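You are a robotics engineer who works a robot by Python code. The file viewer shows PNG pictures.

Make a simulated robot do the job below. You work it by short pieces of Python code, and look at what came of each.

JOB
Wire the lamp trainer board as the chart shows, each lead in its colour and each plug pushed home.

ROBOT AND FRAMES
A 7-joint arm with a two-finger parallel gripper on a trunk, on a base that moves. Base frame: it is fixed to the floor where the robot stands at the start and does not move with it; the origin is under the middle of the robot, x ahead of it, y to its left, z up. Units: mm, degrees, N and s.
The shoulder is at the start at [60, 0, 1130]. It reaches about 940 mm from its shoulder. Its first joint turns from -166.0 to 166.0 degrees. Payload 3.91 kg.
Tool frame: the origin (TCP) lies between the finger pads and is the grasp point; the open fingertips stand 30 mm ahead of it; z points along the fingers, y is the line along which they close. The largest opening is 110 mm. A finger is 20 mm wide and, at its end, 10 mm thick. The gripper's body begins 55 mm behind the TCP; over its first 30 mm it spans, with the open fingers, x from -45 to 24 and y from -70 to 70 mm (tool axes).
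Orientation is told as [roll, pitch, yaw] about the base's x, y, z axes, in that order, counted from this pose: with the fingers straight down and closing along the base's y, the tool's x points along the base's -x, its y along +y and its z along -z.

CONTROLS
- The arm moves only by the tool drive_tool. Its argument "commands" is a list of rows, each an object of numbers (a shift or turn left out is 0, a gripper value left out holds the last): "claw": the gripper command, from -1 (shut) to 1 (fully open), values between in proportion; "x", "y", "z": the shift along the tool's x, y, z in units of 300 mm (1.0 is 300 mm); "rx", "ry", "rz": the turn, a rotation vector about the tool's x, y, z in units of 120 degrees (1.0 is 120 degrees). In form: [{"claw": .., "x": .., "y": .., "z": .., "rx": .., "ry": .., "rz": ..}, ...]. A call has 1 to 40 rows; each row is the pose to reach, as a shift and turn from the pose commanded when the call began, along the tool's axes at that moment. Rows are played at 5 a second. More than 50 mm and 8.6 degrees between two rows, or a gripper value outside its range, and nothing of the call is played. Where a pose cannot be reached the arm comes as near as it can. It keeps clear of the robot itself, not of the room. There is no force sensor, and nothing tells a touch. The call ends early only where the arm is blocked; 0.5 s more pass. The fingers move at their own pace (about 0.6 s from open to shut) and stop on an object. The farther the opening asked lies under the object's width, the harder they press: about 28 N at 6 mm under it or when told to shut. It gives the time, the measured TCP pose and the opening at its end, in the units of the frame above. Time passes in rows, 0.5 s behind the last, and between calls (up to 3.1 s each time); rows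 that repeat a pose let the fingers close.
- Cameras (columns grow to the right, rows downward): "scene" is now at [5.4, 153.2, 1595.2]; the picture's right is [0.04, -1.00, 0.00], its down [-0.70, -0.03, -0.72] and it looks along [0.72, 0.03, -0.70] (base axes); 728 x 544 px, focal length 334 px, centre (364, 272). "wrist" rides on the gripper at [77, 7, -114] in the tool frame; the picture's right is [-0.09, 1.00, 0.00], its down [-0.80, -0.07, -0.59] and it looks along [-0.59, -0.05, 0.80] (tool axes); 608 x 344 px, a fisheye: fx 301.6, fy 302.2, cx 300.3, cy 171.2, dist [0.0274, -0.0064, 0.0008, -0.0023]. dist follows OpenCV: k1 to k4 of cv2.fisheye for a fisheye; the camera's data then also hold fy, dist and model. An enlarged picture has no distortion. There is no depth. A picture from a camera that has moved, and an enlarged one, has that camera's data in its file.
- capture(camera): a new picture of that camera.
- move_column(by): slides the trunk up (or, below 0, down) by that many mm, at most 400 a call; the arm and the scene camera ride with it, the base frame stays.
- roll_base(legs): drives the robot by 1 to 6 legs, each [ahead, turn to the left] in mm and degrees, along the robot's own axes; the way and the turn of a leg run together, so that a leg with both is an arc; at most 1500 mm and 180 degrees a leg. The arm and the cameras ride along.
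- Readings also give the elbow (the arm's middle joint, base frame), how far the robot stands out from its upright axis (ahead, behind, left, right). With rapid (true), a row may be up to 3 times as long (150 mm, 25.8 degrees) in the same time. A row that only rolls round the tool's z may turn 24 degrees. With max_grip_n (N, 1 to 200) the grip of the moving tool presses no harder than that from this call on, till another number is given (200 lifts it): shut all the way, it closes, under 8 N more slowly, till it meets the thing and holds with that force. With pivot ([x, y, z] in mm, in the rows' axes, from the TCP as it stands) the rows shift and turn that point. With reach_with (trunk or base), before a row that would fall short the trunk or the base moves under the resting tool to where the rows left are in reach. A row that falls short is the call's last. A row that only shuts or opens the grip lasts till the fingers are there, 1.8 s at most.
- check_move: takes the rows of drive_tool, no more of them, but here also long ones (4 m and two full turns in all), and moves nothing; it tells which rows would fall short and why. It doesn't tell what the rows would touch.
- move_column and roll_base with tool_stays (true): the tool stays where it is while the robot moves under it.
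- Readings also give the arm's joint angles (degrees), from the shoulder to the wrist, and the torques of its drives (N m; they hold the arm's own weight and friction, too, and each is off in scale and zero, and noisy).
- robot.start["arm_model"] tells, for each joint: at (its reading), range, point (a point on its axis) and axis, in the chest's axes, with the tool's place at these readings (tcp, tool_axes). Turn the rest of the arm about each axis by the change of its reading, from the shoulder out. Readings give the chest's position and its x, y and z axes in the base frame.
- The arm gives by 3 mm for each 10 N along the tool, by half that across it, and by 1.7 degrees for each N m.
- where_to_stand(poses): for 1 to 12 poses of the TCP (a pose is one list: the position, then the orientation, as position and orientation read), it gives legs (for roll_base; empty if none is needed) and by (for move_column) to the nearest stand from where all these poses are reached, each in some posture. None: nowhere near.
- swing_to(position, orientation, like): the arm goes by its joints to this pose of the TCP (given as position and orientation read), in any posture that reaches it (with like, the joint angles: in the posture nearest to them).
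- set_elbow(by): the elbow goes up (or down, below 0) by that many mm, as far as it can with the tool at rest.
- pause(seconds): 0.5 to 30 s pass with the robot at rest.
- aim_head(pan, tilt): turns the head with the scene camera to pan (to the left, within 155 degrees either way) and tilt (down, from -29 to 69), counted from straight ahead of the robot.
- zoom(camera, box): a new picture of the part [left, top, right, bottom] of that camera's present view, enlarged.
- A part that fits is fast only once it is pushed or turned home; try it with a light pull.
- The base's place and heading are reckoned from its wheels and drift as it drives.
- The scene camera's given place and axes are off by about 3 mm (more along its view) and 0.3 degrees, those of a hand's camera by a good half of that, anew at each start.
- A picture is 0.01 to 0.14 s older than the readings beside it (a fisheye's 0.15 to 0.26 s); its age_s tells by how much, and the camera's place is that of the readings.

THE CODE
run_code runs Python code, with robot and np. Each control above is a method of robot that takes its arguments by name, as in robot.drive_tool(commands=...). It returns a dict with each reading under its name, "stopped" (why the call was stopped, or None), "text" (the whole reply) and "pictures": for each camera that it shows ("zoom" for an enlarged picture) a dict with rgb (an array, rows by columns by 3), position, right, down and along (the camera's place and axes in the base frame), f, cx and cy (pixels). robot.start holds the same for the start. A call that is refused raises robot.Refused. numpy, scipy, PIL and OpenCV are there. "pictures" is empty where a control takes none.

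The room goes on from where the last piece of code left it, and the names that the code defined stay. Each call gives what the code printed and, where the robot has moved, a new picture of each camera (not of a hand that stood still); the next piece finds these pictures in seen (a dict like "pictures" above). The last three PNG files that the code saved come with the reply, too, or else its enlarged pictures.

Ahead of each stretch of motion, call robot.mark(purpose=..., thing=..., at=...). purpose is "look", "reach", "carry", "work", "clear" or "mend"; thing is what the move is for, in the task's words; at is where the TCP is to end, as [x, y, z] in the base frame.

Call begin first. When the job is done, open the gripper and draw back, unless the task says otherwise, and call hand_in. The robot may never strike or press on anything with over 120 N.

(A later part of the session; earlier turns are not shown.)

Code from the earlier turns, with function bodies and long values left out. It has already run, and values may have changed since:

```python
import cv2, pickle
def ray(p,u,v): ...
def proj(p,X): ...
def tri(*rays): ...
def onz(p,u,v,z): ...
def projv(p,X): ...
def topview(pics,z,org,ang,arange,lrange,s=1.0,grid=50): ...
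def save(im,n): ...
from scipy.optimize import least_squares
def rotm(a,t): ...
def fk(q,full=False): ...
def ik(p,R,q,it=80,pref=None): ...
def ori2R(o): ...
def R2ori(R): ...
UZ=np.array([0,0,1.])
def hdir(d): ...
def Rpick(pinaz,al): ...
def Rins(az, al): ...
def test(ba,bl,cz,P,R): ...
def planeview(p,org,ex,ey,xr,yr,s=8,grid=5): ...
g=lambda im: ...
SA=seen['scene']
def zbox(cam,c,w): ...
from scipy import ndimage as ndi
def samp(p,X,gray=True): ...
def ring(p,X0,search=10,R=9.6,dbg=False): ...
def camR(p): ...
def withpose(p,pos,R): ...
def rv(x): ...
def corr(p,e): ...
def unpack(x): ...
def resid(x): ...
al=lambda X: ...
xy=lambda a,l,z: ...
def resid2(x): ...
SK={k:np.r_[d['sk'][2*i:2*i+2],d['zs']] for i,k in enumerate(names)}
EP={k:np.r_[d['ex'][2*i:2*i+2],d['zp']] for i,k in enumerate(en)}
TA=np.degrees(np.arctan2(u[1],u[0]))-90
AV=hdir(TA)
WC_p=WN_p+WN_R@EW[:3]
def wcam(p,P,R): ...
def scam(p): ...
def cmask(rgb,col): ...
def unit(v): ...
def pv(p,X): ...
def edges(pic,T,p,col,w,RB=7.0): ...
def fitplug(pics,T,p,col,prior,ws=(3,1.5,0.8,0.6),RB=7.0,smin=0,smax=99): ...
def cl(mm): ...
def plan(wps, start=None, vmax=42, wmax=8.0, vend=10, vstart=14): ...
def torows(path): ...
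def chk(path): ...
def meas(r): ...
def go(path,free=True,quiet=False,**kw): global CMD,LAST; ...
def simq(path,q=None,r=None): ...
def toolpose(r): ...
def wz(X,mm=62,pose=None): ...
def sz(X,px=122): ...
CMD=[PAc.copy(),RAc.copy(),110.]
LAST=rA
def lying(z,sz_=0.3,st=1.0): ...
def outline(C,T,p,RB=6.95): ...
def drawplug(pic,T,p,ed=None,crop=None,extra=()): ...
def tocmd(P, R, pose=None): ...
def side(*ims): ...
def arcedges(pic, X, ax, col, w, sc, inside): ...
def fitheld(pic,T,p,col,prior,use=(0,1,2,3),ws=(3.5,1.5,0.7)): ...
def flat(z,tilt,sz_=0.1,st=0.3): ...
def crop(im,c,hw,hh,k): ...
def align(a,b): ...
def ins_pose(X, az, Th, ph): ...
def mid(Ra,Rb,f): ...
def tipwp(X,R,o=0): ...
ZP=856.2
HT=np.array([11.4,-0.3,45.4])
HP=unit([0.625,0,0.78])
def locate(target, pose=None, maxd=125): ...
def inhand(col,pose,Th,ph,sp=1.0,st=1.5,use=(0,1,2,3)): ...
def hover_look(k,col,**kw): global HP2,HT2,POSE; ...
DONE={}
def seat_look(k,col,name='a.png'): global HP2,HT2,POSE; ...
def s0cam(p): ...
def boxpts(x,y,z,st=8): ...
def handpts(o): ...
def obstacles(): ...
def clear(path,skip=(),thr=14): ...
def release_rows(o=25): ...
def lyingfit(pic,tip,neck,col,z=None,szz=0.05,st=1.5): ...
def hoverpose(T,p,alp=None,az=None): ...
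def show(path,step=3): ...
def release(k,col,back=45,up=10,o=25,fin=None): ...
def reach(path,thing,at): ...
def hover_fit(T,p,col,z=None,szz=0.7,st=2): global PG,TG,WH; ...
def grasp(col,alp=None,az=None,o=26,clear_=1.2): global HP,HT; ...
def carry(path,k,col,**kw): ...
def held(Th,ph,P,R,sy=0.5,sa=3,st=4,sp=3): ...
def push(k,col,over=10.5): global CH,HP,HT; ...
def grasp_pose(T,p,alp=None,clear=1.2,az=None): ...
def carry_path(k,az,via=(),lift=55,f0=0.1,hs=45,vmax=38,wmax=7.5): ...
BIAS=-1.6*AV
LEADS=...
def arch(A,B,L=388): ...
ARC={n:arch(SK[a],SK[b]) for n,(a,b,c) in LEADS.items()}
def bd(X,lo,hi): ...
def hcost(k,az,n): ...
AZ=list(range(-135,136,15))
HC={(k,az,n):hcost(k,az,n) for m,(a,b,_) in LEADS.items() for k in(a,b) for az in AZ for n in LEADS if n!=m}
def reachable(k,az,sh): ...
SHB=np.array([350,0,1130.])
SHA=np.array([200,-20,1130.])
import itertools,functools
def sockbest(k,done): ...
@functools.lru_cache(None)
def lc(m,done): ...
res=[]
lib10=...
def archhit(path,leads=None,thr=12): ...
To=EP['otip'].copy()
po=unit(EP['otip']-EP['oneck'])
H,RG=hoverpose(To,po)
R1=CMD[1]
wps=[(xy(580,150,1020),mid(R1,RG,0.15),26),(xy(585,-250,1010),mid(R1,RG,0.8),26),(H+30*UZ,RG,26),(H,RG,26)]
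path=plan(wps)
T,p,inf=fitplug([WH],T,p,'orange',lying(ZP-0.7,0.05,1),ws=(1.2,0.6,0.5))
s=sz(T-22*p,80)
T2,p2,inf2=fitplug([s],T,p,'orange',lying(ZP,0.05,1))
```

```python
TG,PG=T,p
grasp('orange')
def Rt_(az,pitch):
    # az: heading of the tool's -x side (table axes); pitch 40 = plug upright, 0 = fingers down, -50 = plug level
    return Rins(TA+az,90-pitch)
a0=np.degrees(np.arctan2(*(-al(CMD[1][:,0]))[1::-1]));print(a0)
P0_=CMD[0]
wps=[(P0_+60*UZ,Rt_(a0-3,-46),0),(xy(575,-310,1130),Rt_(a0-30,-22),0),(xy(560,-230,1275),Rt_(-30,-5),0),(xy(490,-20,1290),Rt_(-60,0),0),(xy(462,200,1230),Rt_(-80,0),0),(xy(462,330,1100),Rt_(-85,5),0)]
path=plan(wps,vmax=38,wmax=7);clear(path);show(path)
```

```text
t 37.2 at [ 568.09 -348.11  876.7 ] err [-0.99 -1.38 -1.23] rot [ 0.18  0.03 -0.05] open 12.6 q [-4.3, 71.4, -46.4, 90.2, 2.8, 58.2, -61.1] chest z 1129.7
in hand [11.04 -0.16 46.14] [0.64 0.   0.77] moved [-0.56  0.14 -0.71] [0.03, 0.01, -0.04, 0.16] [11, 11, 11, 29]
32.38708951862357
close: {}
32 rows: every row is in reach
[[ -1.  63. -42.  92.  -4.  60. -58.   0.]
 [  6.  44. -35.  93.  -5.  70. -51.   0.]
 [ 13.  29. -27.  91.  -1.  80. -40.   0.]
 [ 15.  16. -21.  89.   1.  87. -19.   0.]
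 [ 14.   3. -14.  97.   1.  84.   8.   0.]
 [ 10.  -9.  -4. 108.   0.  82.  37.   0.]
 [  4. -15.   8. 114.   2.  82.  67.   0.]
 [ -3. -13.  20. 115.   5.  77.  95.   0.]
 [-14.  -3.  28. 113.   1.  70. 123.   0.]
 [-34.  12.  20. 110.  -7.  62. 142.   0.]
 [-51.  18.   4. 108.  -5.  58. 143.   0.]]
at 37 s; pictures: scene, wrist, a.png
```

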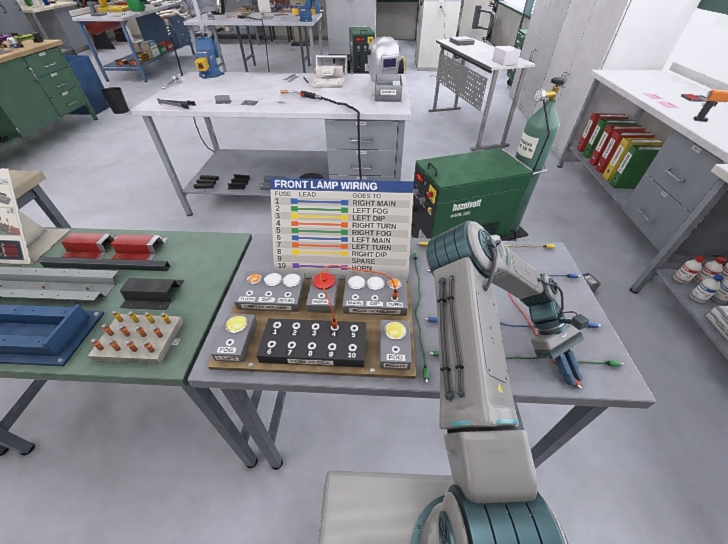

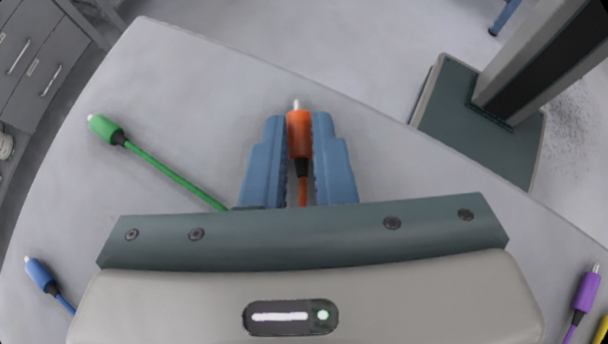

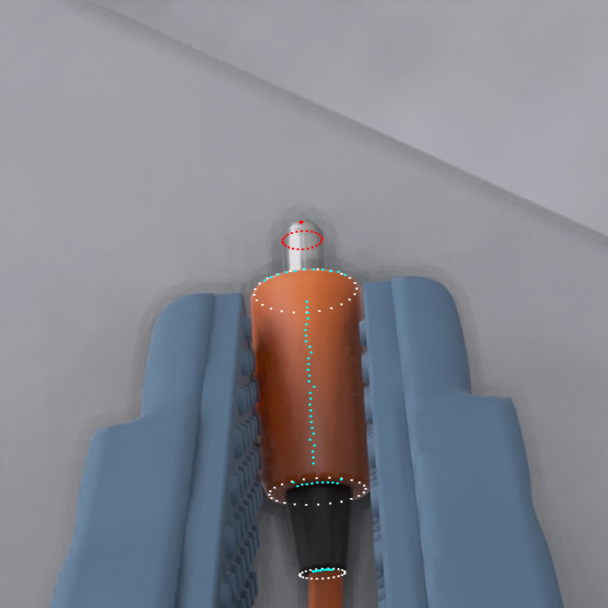

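```python
wps=[(P0_+60*UZ,Rt_(a0-3,-46),0),(xy(575,-310,1130),Rt_(a0-30,-22),0),(xy(560,-230,1275),Rt_(-30,-5),0),(xy(490,-20,1290),Rt_(-55,0),0),(xy(462,230,1230),Rt_(-75,0),0)]
path=plan(wps,vmax=36,wmax=7);print(len(path))
robot.mark(purpose='carry',thing='orange lead to fuse 7',at=ins_pose(SK['f7']+8*UZ,-70,HT,HP)[0].round().tolist())
r=go(path)
s=sz(xy(480,180,1000),300);save(s['rgb'],'a.png')
```

```text
29
t 43.7 at [ 460.36  230.23 1228.4 ] err [-1.64  0.23 -1.6 ] rot [ 0.12 -0.07 -0.01] open 12.6 q [-52.1, -2.3, -8.2, 111.2, -0.3, 71.1, 119.6] chest z 1129.8
at 44 s; pictures: scene, wrist, a.png
```

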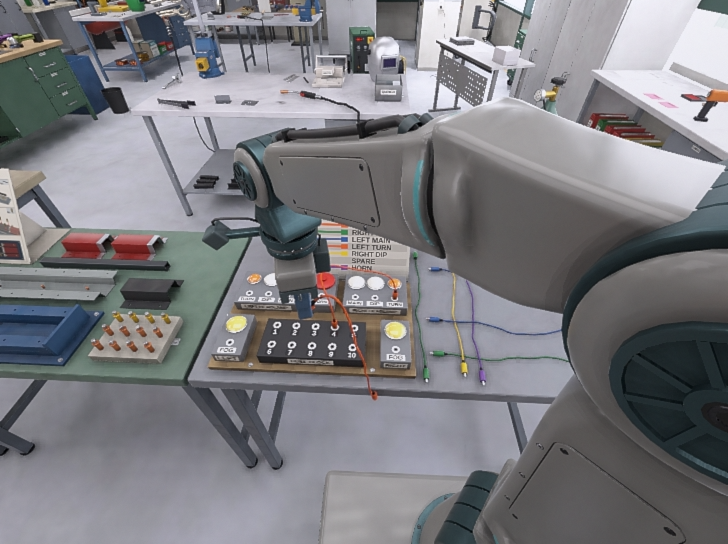

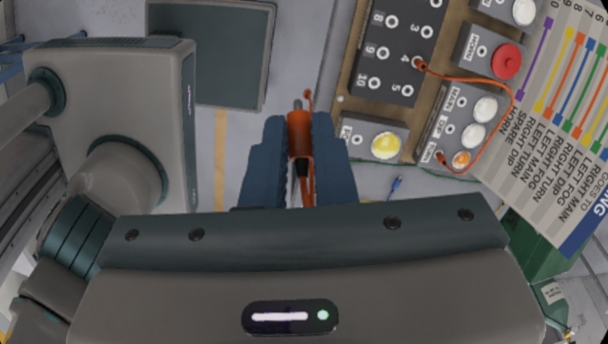

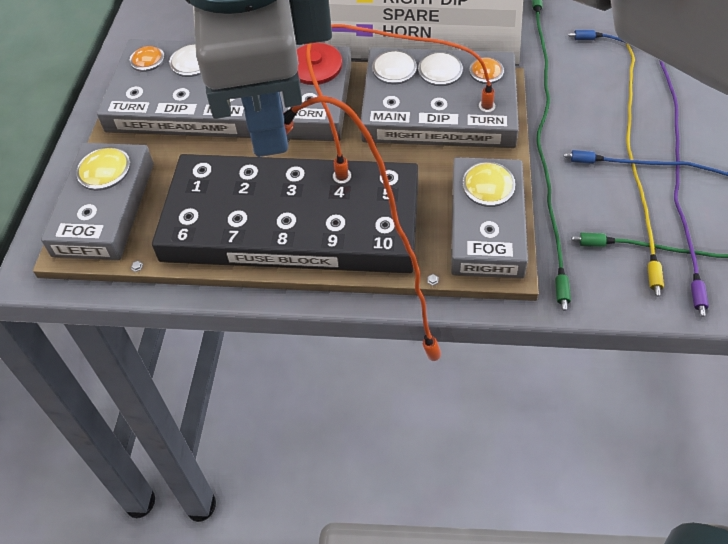

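```python
pose=toolpose(LAST);wv=wcam(seen['wrist'],*pose)
for i in range(3):
    sc_=robot.capture(camera='scene');s=scam(zbox('scene',(375,390),60));w=wcam(zbox('wrist',(308,100),50),*pose)
    ms=cmask(s['rgb'],'orange');print(sc_['time_s'] if 'time_s' in sc_ else '',np.array(ndi.center_of_mass(ms)))
save(side(s['rgb'],w['rgb']),'a.png')
X,e=tri(ray(scam(seen['scene']),375,395),ray(wv,308,95));print(al(X),e)
print('edge',al(onz(scam(SA),375,383,ZP-7)))
print('arch top',al(tri(ray(scam(seen['scene']),329,268),ray(wv,515,98))[0]))
```

```text
[ 97.05 353.88]
 [103.13 333.73]
 [ 60.91 373.04]
[494.85 116.24 855.32] [0.0, 0.0]
edge [528.03 116.63 849.2 ]
arch top [ 746.12  242.29 1020.57]
at 50 s; pictures: a.png
```

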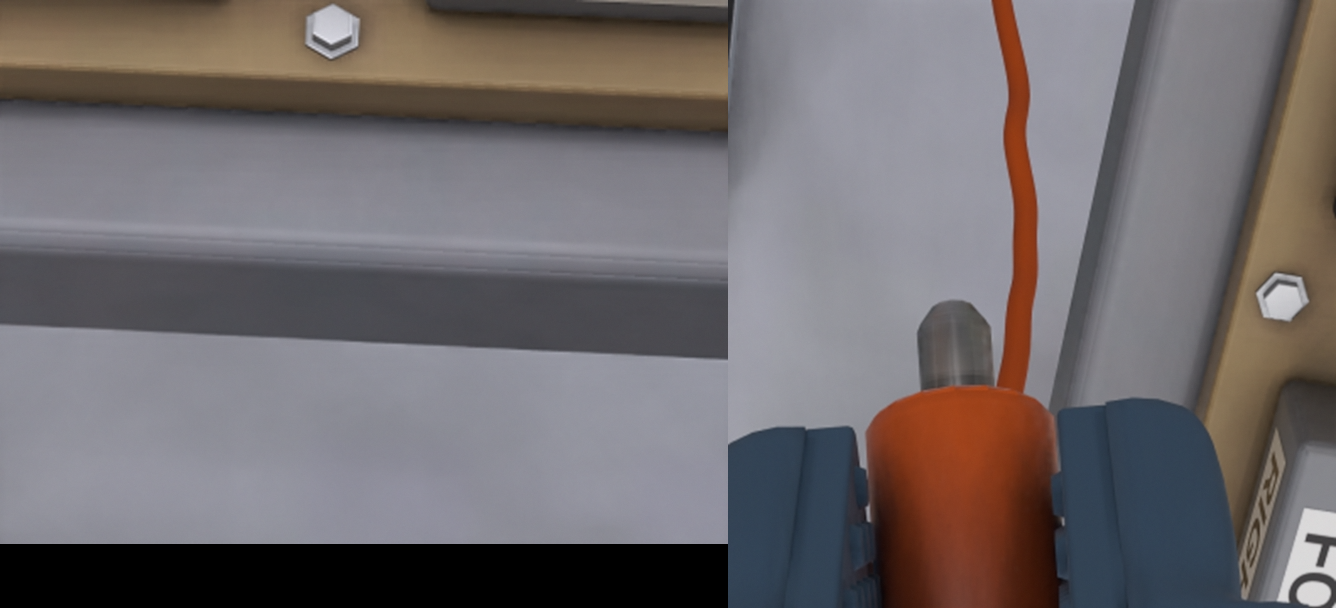

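```python
ims=[]
for i in range(6):
    c=robot.capture(camera='wrist');ims.append(c['pictures']['wrist']['rgb'][0:180,230:400]);print(c.get('time_s'),c['text'][:60].replace('\n',' '))
save(cv2.resize(np.hstack(ims),None,fx=1.4,fy=1.4),'a.png')
s=sz(xy(480,180,1000),300);save(s['rgb'],'b.png')
```

```text
None taken
None taken
None taken
None taken
None taken
None taken
at 56 s; pictures: a.png, b.png
```

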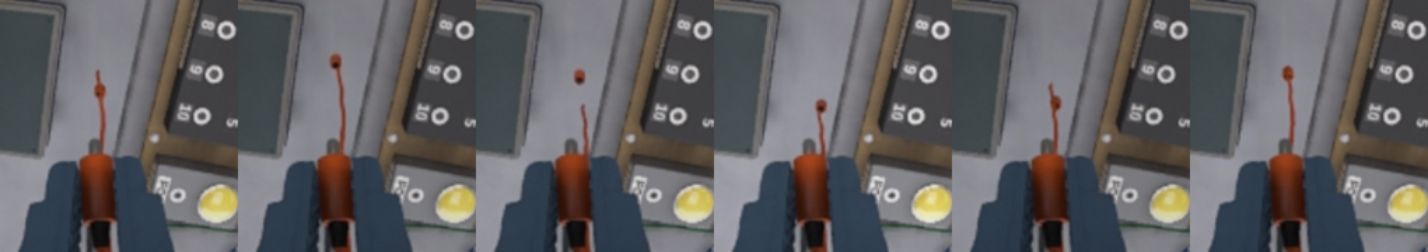

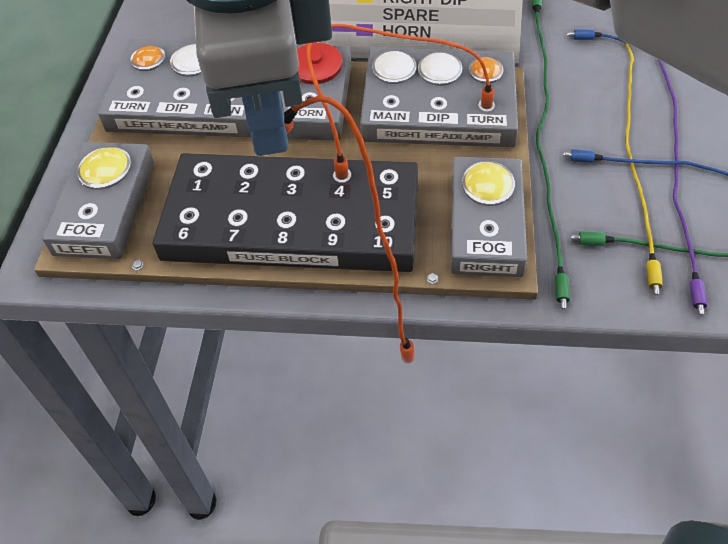

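```python
S=SK['f7']+BIAS;Ph,Rh=ins_pose(S+8*UZ,-70,HT,HP)
wps=[(xy(452,310,1120),Rt_(-75,6),0),(xy(520,345,1030),Rt_(-72,28),0),tipwp(S+42*UZ,Rh),(Ph,Rh,0)]
path=plan(wps,vmax=34,wmax=7);clear(path);archhit(path);show(path)
carry(path,'f7','orange')
```

```text
close: {}
arches: {} of 14
14 rows: every row is in reach
[[-52.   1.  -5. 112.  -1.  68. 123.   0.]
 [-58.  13.  -4. 111.  -4.  60. 132.   0.]
 [-67.  32. -14.  98. -12.  65. 135.   0.]
 [-69.  50. -23.  84. -15.  70. 129.   0.]
 [-71.  56. -27.  82. -12.  68. 128.   0.]]
t 62.5 at [582.32 343.65 949.5 ] err [-1.13 -0.95  0.21] rot [ 0.25  0.05 -0.01] open 12.6 q [-63.5, 53.6, -14.0, 82.6, -22.3, 69.7, 136.1] chest z 1130.5
rings [('f7', np.float64(9.57), 60), ('f6', np.float64(9.56), 60), ('f2', np.float64(9.56), 60), ('f3', np.float64(9.56), 60), ('f1', np.float64(9.61), 60)] fix [ 3.17  2.1  -0.74] [ 0.15 -0.09 -0.06] rms 1.19
in hand [11.14 -0.13 46.  ] [ 0.65 -0.    0.76] moved [ 0.09  0.04 -0.14] [-0.02, 0.01, -0.02, 0.22] [11, 11, 11, 5]
tip - socket [0.43 1.61 7.39] tilt [-0.19  0.82]
at 66 s; pictures: scene, wrist, a.png
```

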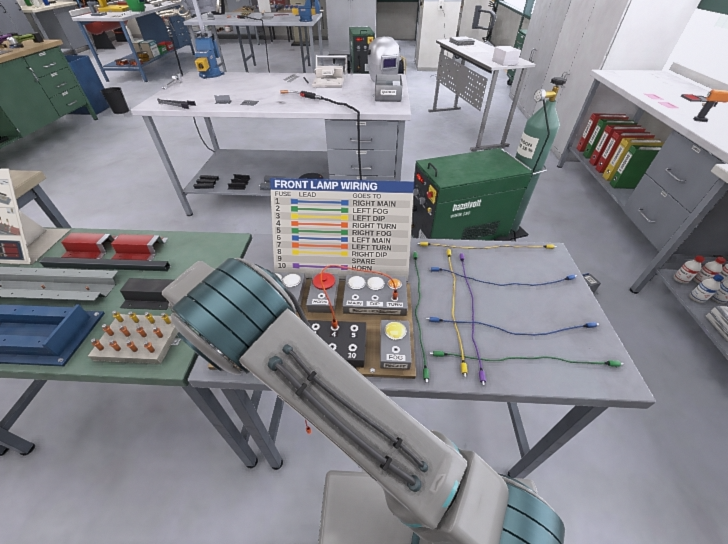

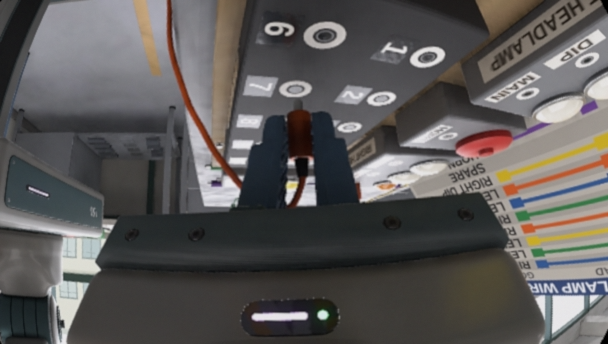

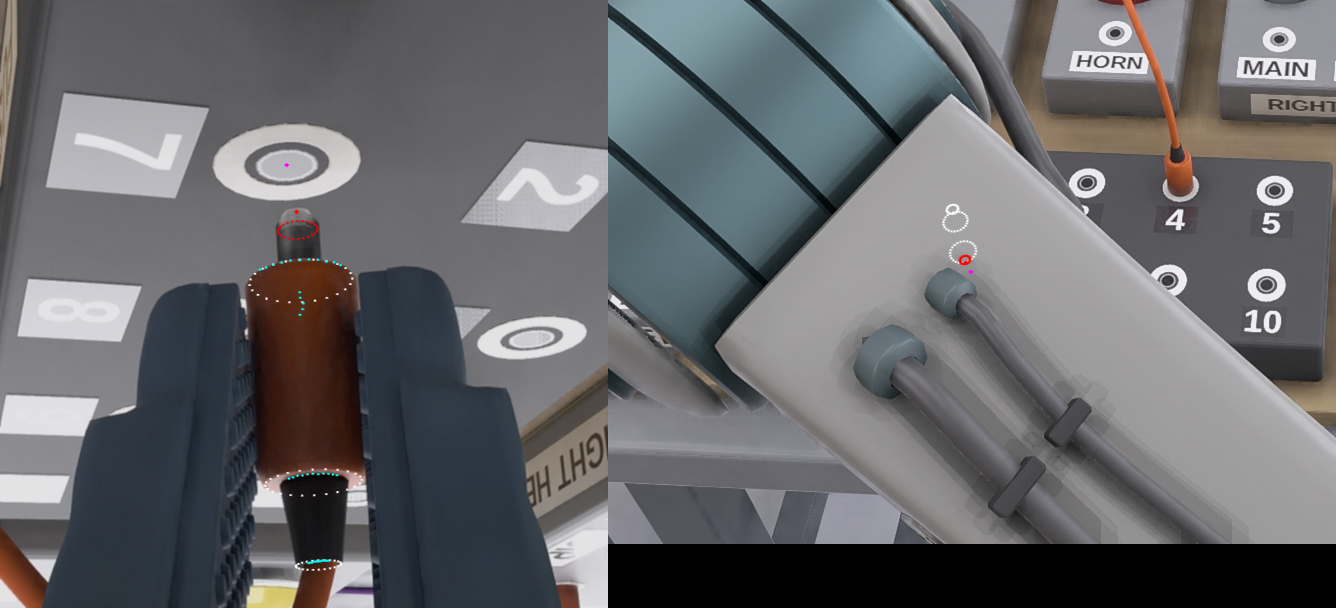

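```python
push('f7','orange')
```

```text
t 68.3 at [583.49 342.06 932.5 ] err [ 0.81 -0.64 10.54] rot [-0.55 -0.31 -0.24] open 12.6 q [-63.6, 56.0, -14.2, 81.9, -22.3, 69.0, 137.0] chest z 1129.9
rings [('f6', np.float64(9.68), 60), ('f2', np.float64(9.68), 60), ('f1', np.float64(9.7), 60)] fix [ 1.62  2.24 -1.29] [ 0.16 -0.03  0.01] rms 0.86
in hand [11.01 -0.1  46.34] [ 0.65 -0.    0.76] moved [-0.12  0.02  0.34] [-0.01, 0.02, -0.0, -0.03] [11, 11, 11, 4]
front face - socket [ 0.33 -0.77 -0.56] tilt [-0.03  0.55] torques [0.63, -9.69, 0.23, -3.95, 0.87, -3.92, 0.01]
at 69 s; pictures: scene, wrist, a.png
```

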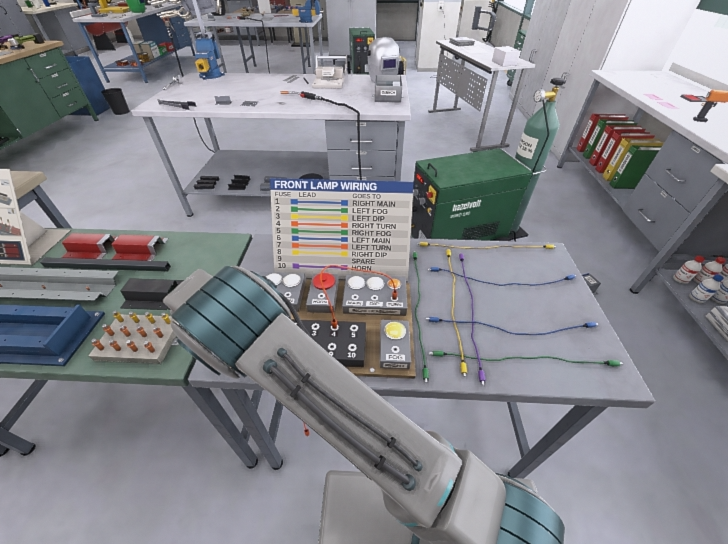

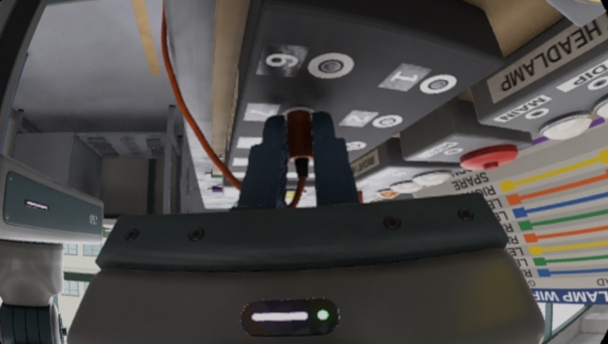

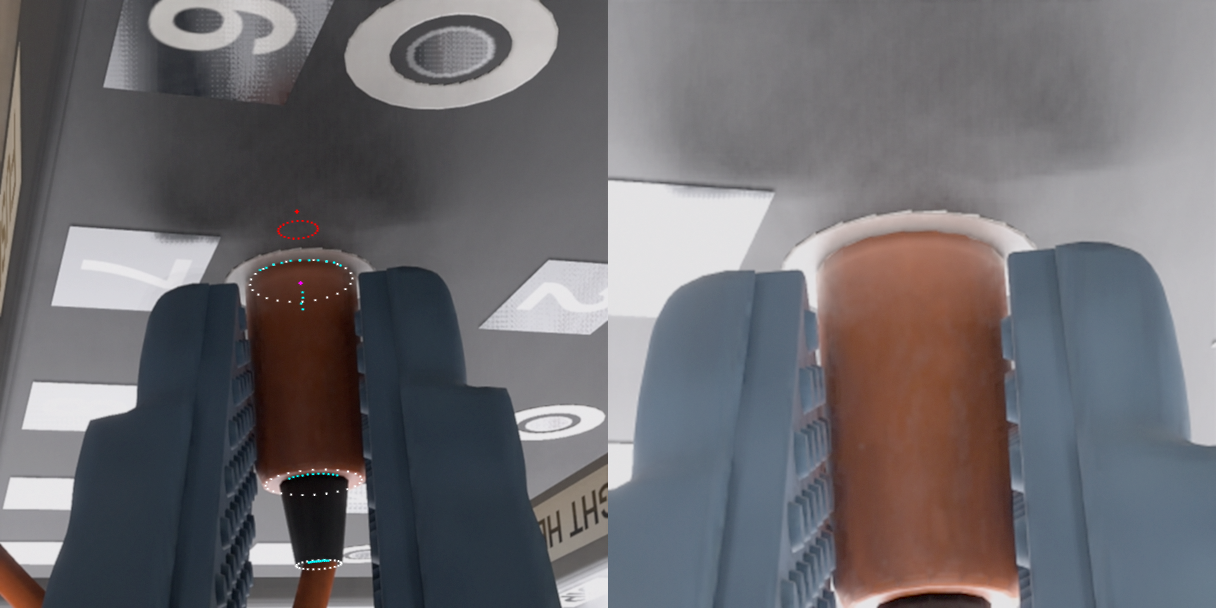

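```python
release('f7','orange')
ims=[]
for i in range(3):
    s=scam(zbox('scene',(307,425),70));ims.append(s['rgb'][:,164:564])
wv=wcam(zbox('wrist',(170,40),130),*toolpose(LAST))
save(side(*ims),'b.png');save(wv['rgb'],'c.png')
```

```text
t 70.5 at [573.83 369.27 977.9 ] err [ 0.98 -0.5   0.32] rot [-0.04  0.04 -0.07] open 25.6 q [-65.2, 53.1, -13.9, 78.0, -21.3, 75.3, 135.2] chest z 1130.3
rings [('f8', np.float64(9.58), 51), ('f6', np.float64(9.56), 60), ('f2', np.float64(9.55), 60), ('f3', np.float64(9.58), 44), ('f1', np.float64(9.61), 60)] fix [ 2.49  2.94 -0.83] [ 0.2  -0.06  0.13] rms 0.94
seated: face - socket [ 0.35 -1.14 -1.81] tilt [-1.85  5.96] 79 76
at 71 s; pictures: scene, wrist, a.png, b.png, c.png
```

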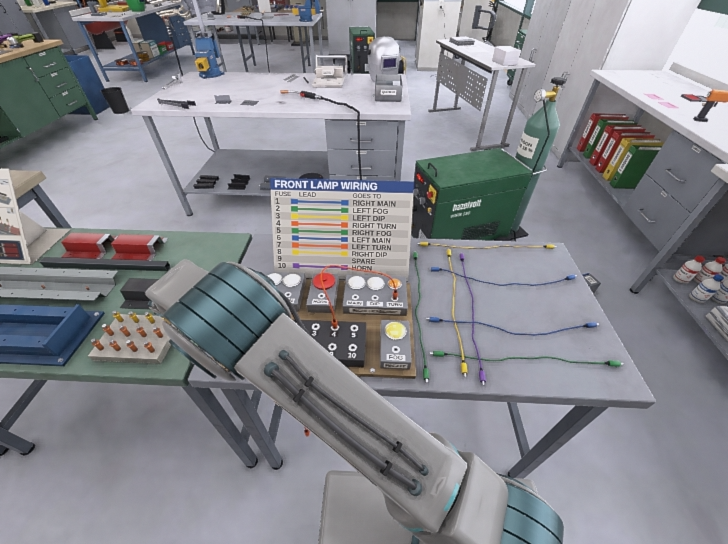

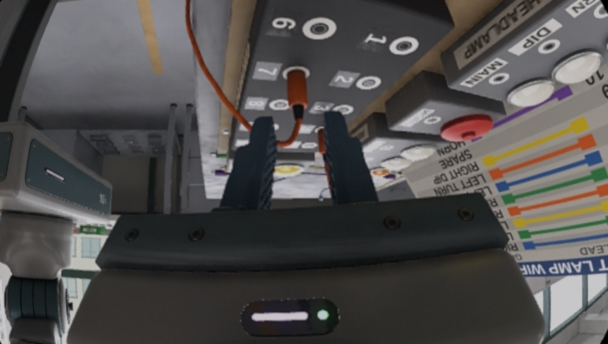

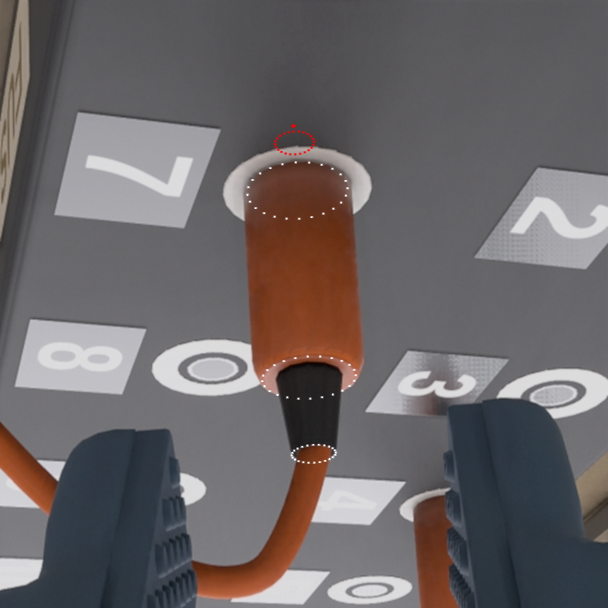

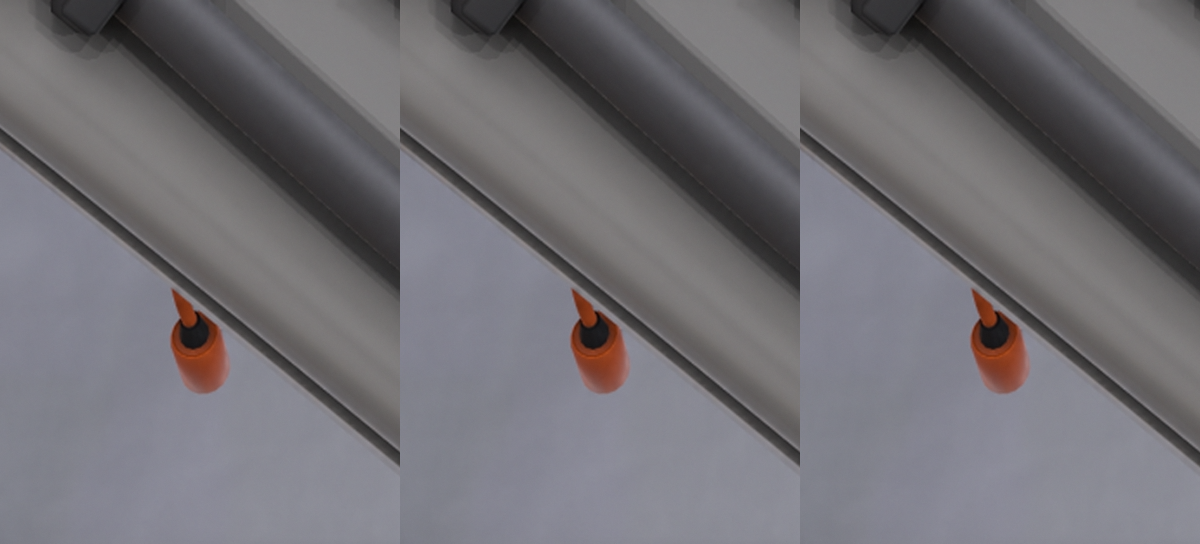

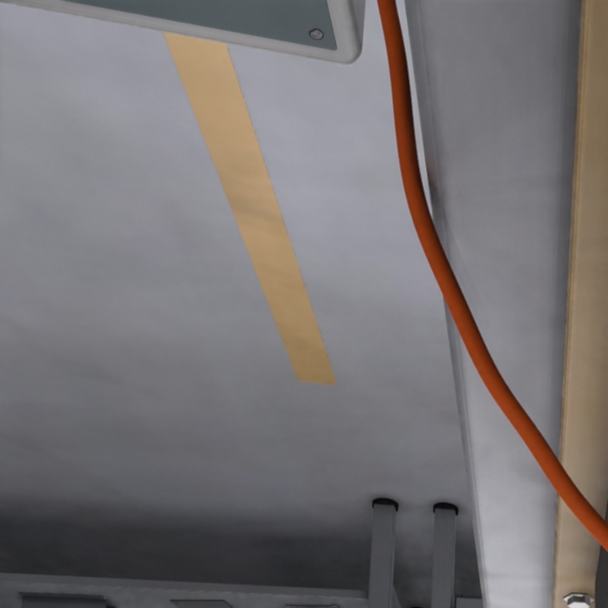

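```python
sc_=scam(robot.capture(camera='scene')['pictures']['scene']);s=scam(zbox('scene',(307,425),70))
m=cmask(s['rgb'],'orange');m=ndi.binary_opening(m,np.ones((17,17)));cy_,cx_=ndi.center_of_mass(m);print(cx_,cy_)
o_,d_=ray(s,cx_,cy_-8)
for a_ in(480,490,500,510):print(al(o_+d_*(a_-o_@AV)/(d_@AV)))
M_=o_+d_*(492-o_@AV)/(d_@AV)
def hang(M,sm=10,st=6): return lambda T,p:np.r_[(T-22.5*p-M)/sm,np.degrees(p[:2])/st]
T,p,inf=fitplug([s],M_-22.5*UZ,-UZ,'orange',hang(M_,30));print(al(T),al(p),inf['n'],inf['inl'])
save(drawplug(s,T,p,inf['ed'][0]),'a.png')
HTN=np.array([11.2,-0.1,46.5]);HPN=unit([0.643,0,0.766])
print('table edge',al(onz(sc_,420,390,ZP-7)))
for az in(-20,-40):
    G,RG=ins_pose(M_-22.5*UZ,az,HTN,HPN);H=G-50*RG[:,2]-15*hdir(TA+az)
    R1=CMD[1]
    wps=[(xy(480,385,985),mid(R1,RG,0.3),34),(xy(415,350,880),mid(R1,RG,0.8),44),(H,RG,44)]
    path=plan(wps);clear(path);show(path+plan([(G,RG,44)],start=path[-1]))
```

```text
367.2159793814433 364.27319587628864
[480.   298.65 637.04]
[490.   303.83 608.66]
[500.   309.01 580.28]
[510.   314.19 551.91]
[508.28 313.78 531.98] [-0.12 -0.07 -0.99] 79 62
table edge [515.51  10.32 849.2 ]
close: {}
18 rows: every row is in reach
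[[ -79.   48.  -20.   90.  -20.   68.  133.    0.]
 [ -95.   48.  -25.  110.  -26.   44.  134.    0.]
 [-103.   67.  -32.  113.  -20.   22.  131.    0.]
 [-106.   84.  -34.  105.   -5.   13.  123.    0.]
 [-105.   90.  -35.  101.    4.   11.  115.    0.]
 [-101.   95.  -36.   97.    9.    9.  109.    0.]]
close: {}
18 rows: every row is in reach
[[-79.  49. -21.  88. -17.  71. 134.   0.]
 [-93.  51. -26. 105. -17.  51. 135.   0.]
 [-98.  68. -30. 103.  -8.  37. 131.   0.]
 [-98.  84. -31.  93.   1.  32. 127.   0.]
 [-97.  89. -33.  89.   6.  30. 123.   0.]
 [-94.  94. -34.  87.   9.  27. 120.   0.]]
at 71 s; pictures: scene, wrist, a.png
```

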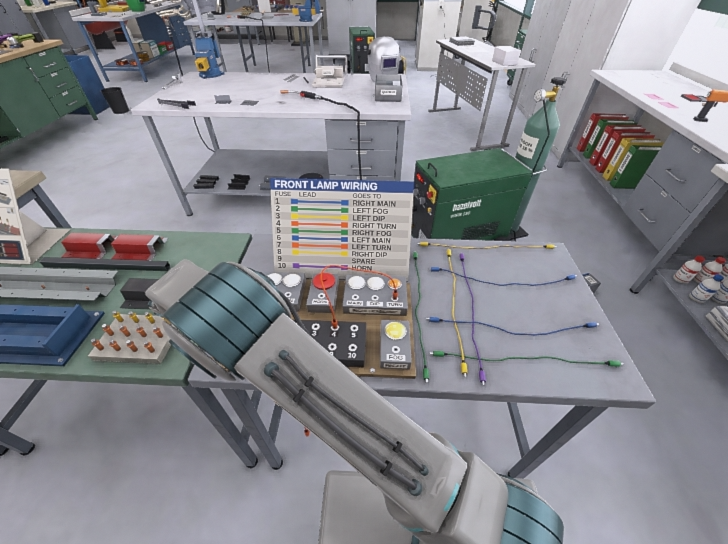

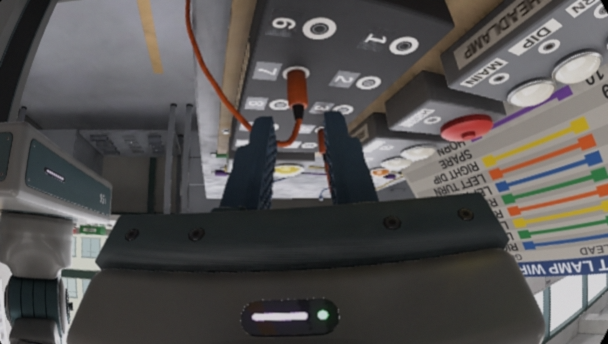

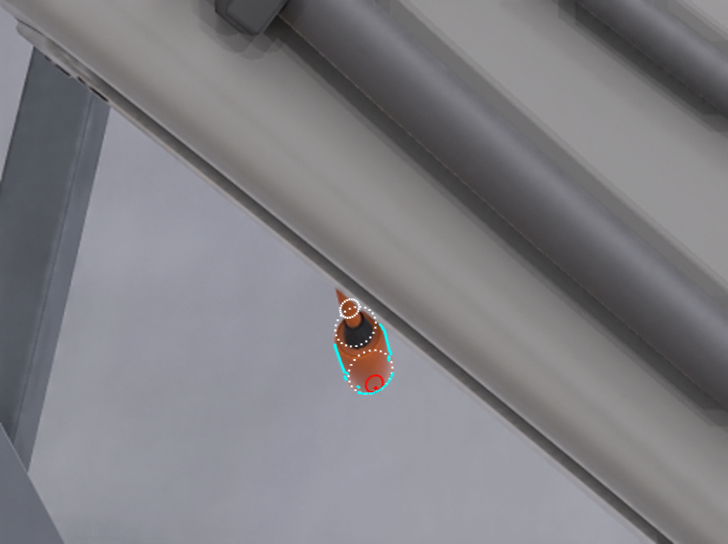

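```python
az=-25
G,RG=ins_pose(M_-22.5*UZ,az,HTN,HPN);H=G-50*RG[:,2]-15*hdir(TA+az);R1=CMD[1]
wps=[(xy(480,390,985),mid(R1,RG,0.3),34),(xy(415,355,880),mid(R1,RG,0.8),44),(H,RG,44)]
path=plan(wps);clear(path)
r=reach(path,'orange lead, hanging plug',G)
w=wz(M_,110);s=sz(M_,100);save(side(w['rgb'],s['rgb']),'a.png')
```

```text
close: {}
t 74.4 at [430.27 333.87 663.9 ] err [ 0.27 -0.02  2.3 ] rot [ 0.12  0.07 -0.04] open 44.0 q [-94.9, 82.5, -23.1, 99.6, -39.8, 20.8, 153.9] chest z 1127.4
at 74 s; pictures: scene, wrist, a.png
```

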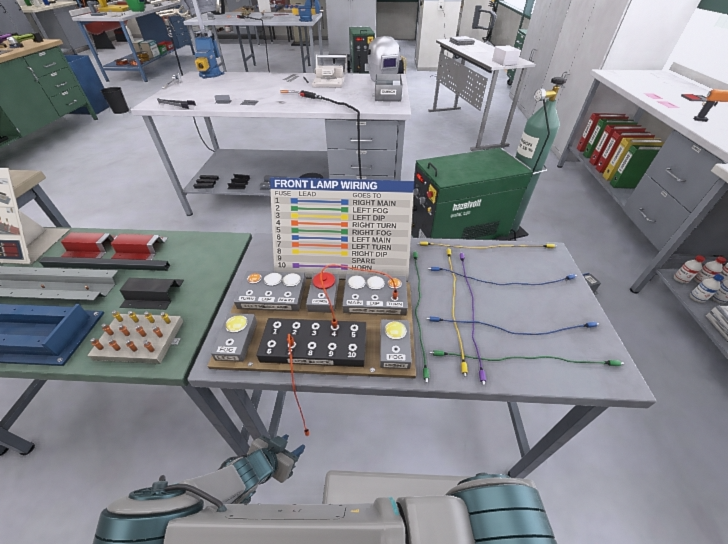

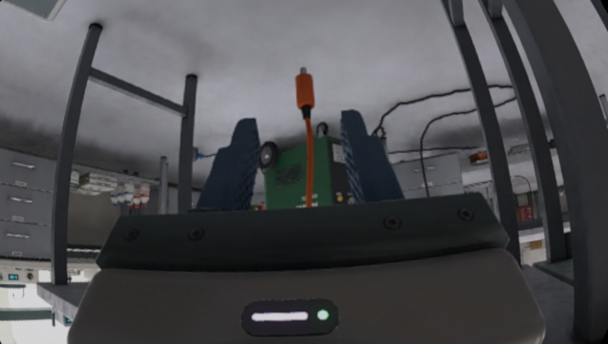

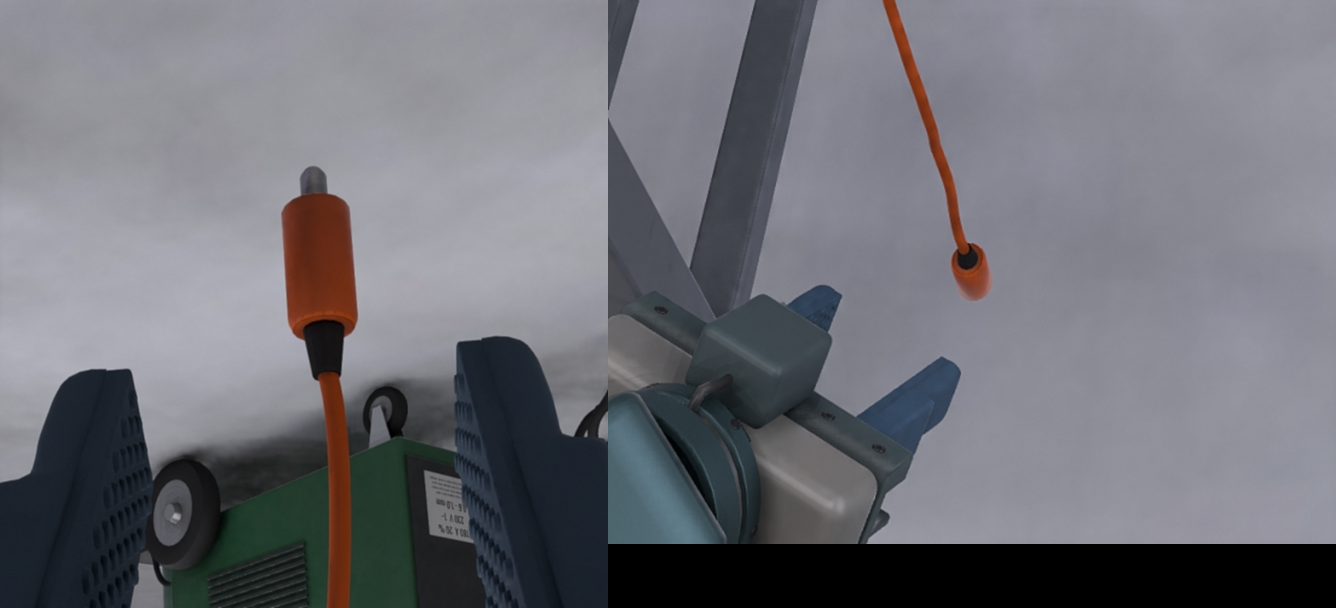

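```python
lib11=r'''
def fitfull(pic,T,p,col,prior,ws=(3,1.5,0.7,0.6)):
    # body sides, front arc and boot arcs of a free plug in the hand camera
    T=np.array(T,float);p=unit(p);C=pic['position']
    for w in ws:
        v=C-T;e1=unit(v-(v@p)*p);e2=np.cross(p,e1);sc=pic['f']/((T-20*p-C)@pic['along']);ax=unit(proj(pic,T)-proj(pic,T-20*p))
        rg=lambda s,r,tm:np.array([T-s*p+r*(np.cos(t)*e1+np.sin(t)*e2) for t in np.radians(np.linspace(-tm,tm,11))])
        F=[]
        for X,ins in((rg(9.5,6.4,50),1),(rg(35.5,4.0,45),-1),(rg(45.6,2.0,35),1)):
            E,ok=arcedges(pic,X,ax,col,w,sc,ins);F.append((X[ok],E[ok],np.tile(ax,(ok.sum(),1)),0.12))
        X,N,kind,E,n,ok,_=edges(pic,T,p,col,w);ok=ok&(kind==0);F.append((X[ok],E[ok],n[ok],0.15))
        M=T-22*p
        def pose(x):
            R=rv(e1*x[3]+e2*x[4]);return M+x[:3]+22*R@p,R@p,R
        def res(x):
            T2,p2,R=pose(x)
            return np.r_[np.concatenate([np.arcsinh(((pv(pic,(X-M)@R.T+M+x[:3])-E)*n).sum(1)/sc/s/(w/0.6)) for X,E,n,s in F if len(X)]),prior(T2,p2)]
        o=least_squares(res,np.zeros(5));T,p,R=pose(o.x)
    rs=[round(float(np.median(((pv(pic,(X-M)@R.T+M+o.x[:3])-E)*n).sum(1))/sc),2) if len(X) else None for X,E,n,s in F]
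    EE=np.vstack([f[1] for f in F]);return T,p,dict(res=rs,n=[len(f[0]) for f in F],ed=[(0,0,0,EE,0,np.ones(len(EE),bool))])
def blob(pic,col,k):
    m=ndi.binary_opening(cmask(pic['rgb'],col),np.ones((k,k)));lb,n=ndi.label(m);h,w=m.shape
    cs=np.array(ndi.center_of_mass(m,lb,range(1,n+1)))[:,::-1]+0.5;return cs[np.argmin(np.linalg.norm(cs-[w/2,h/2],axis=1))]
'''
exec(lib11)
M1,e=tri(ray(w,*blob(w,'orange',31)),ray(s,*blob(s,'orange',15)));print(al(M1),e)
w=wz(M1,66);s=sz(M1,50)
T,p,inf=fitfull(w,M1-22.5*UZ,-UZ,'orange',hang(M1,3,10));print(al(T),al(p),al(T-22.5*p),inf['res'],inf['n'])
save(side(drawplug(w,T,p,inf['ed'][0]),drawplug(s,T,p)),'a.png')
```

```text
[495.25 307.14 587.94] [0.3, 0.3]
[498.88 305.6  564.96] [-0.02  0.01 -1.  ] [499.44 305.34 587.45] [-0.02, -0.03, -0.01, 0.02] [11, 11, 11, 58]
at 74 s; pictures: a.png
```

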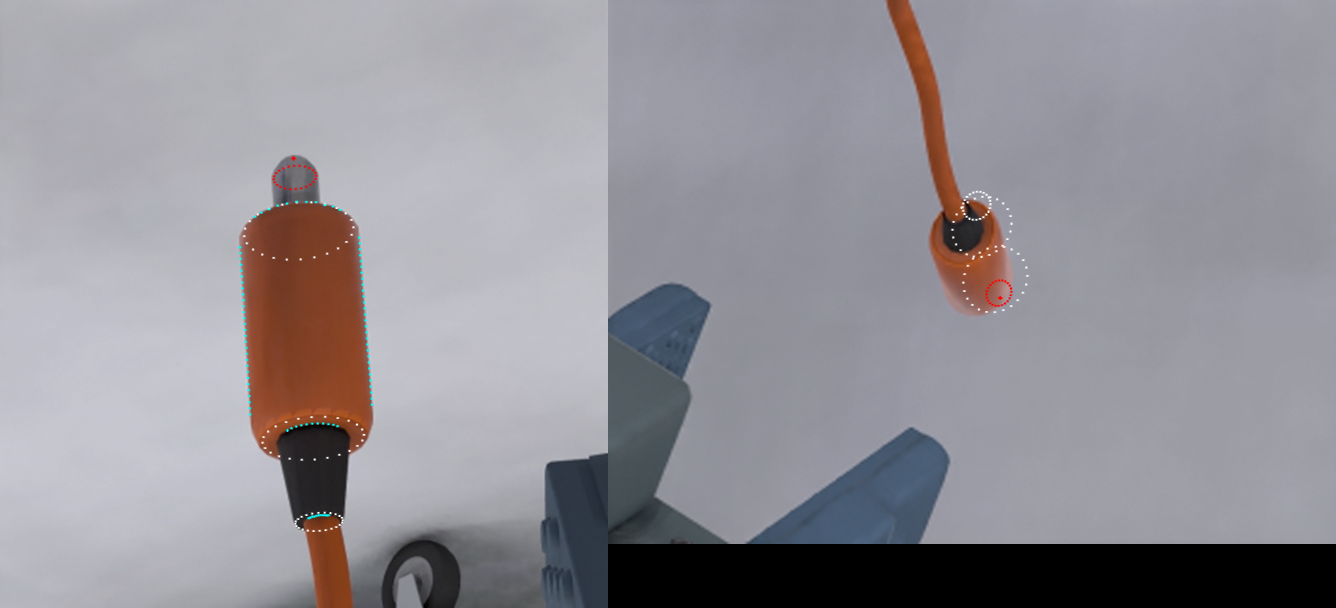

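```python
lib12=r'''
HTD=np.array([13.3,-0.1,45.2])
def grasp_hanging(T,p,col,az,w,o=44):
    global HT,HP
    T=T-1.5*unit(T-w['position'])
    RG=Rins(TA+az,50);RG=align(RG@HPN,p)@RG;G=T-RG@HTD;Gc,RGc=tocmd(G,RG)
    r=go(plan([(Gc-14*RG[:,2],RGc,o-6),(Gc,RGc,o-14)],vmax=30,vend=6)+[(Gc,RGc,0)])
    HT,HP,w,inf=inhand(col,toolpose(r),HTD,HPN,sp=2.0,st=2)
    P,R=toolpose(r);save(side(drawplug(w,P+R@HT,R@HP,inf['ed'][0]),drawplug(sz(P+R@HT,50),P+R@HT,R@HP,extra=[P+R@[sx*9.7,sy*6.95,30] for sx in(-1,1) for sy in(-1,1)])),'a.png')
'''
exec(lib12)
grasp_hanging(T,p,'orange',-25,w)
```

```text
t 76.5 at [481.42 314.12 607.1 ] err [-0.15  0.39 -0.74] rot [-0.42 -0.11 -0.05] open 13.1 q [-89.1, 91.3, -25.2, 92.3, -40.2, 16.0, 152.2] chest z 1127.4
in hand [13.44 -0.09 43.74] [ 0.64 -0.    0.77] moved [ 0.14  0.01 -1.46] [0.01, -0.02, 0.01, -0.08] [11, 11, 7, 5]
at 77 s; pictures: scene, wrist, a.png
```

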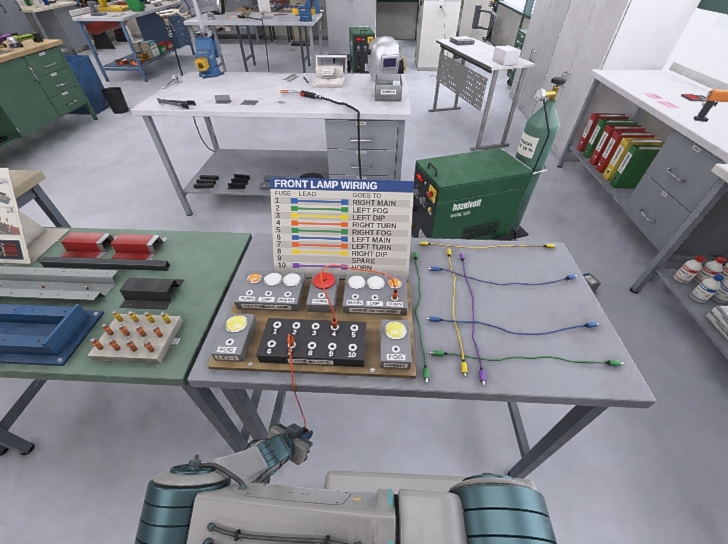

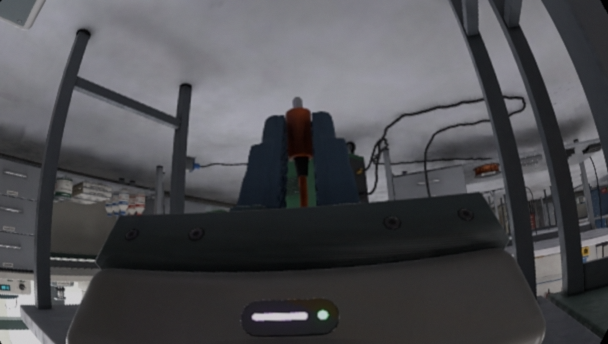

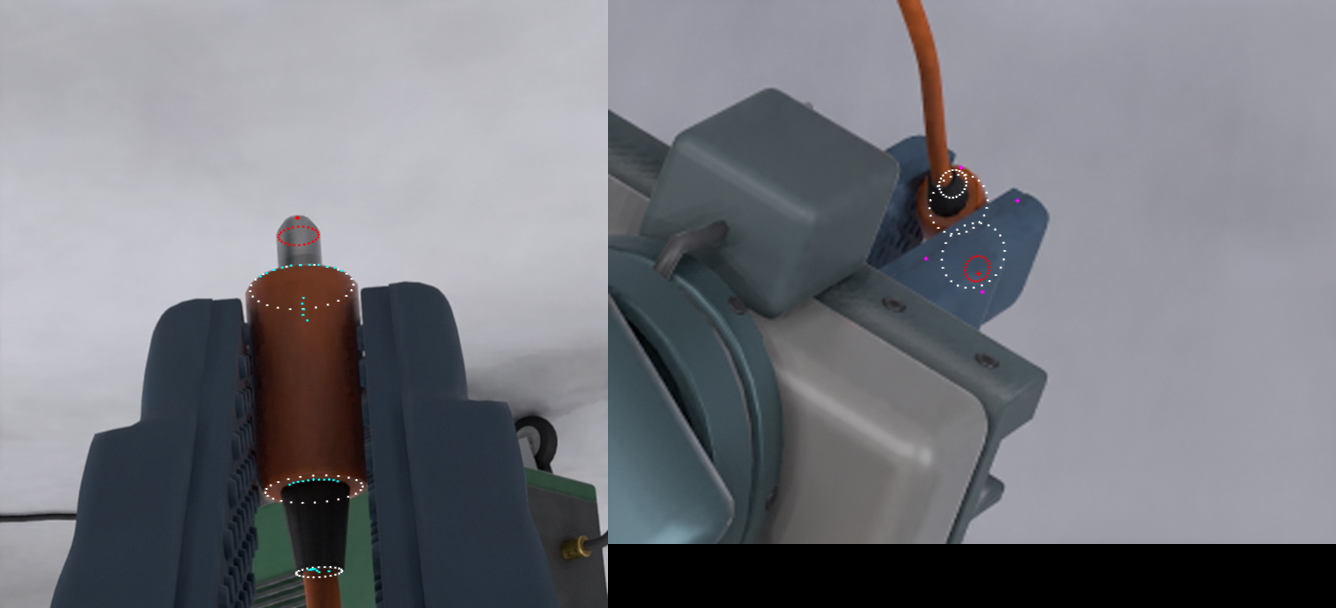

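```python
HT=HT+1.0*unit(WC_p-HT)
path=carry_path('lturn',-5,via=[(xy(468,345,640),0.0),(xy(455,425,830),0.3),(xy(485,475,975),0.7),(xy(650,485,985),1.0)],lift=0);clear(path);show(path)
carry(path,'lturn','orange')
```

```text
close: {}
23 rows: every row is in reach
[[ -94.   88.  -29.   96.  -21.   16.  136.    0.]
 [-100.   75.  -33.  101.  -11.   22.  121.    0.]
 [-102.   63.  -36.  102.  -12.   30.  113.    0.]
 [-101.   51.  -36.   99.  -20.   40.  108.    0.]
 [ -90.   44.  -30.   92.  -28.   43.   99.    0.]
 [ -74.   48.  -22.   81.  -32.   41.   89.    0.]
 [ -59.   57.  -15.   65.  -33.   41.   81.    0.]
 [ -58.   62.  -14.   64.  -36.   39.   85.    0.]]
t 81.5 at [739.87 482.72 947.3 ] err [ 2.    1.33 -1.18] rot [0.08 0.14 0.06] open 13.0 q [-56.9, 62.5, -11.7, 63.1, -38.1, 39.1, 85.8] chest z 1130.4
rings [] fix [0. 0. 0.] [0. 0. 0.] rms 0.0
in hand [13.24 -0.13 44.09] [ 0.64 -0.    0.77] moved [-0.58 -0.08  1.28] [-0.01, 0.09, -0.19, 0.12] [11, 11, 11, 6]
tip - socket [1.55 1.22 6.17] tilt [0.32 0.02]
at 81 s; pictures: scene, wrist, a.png
```

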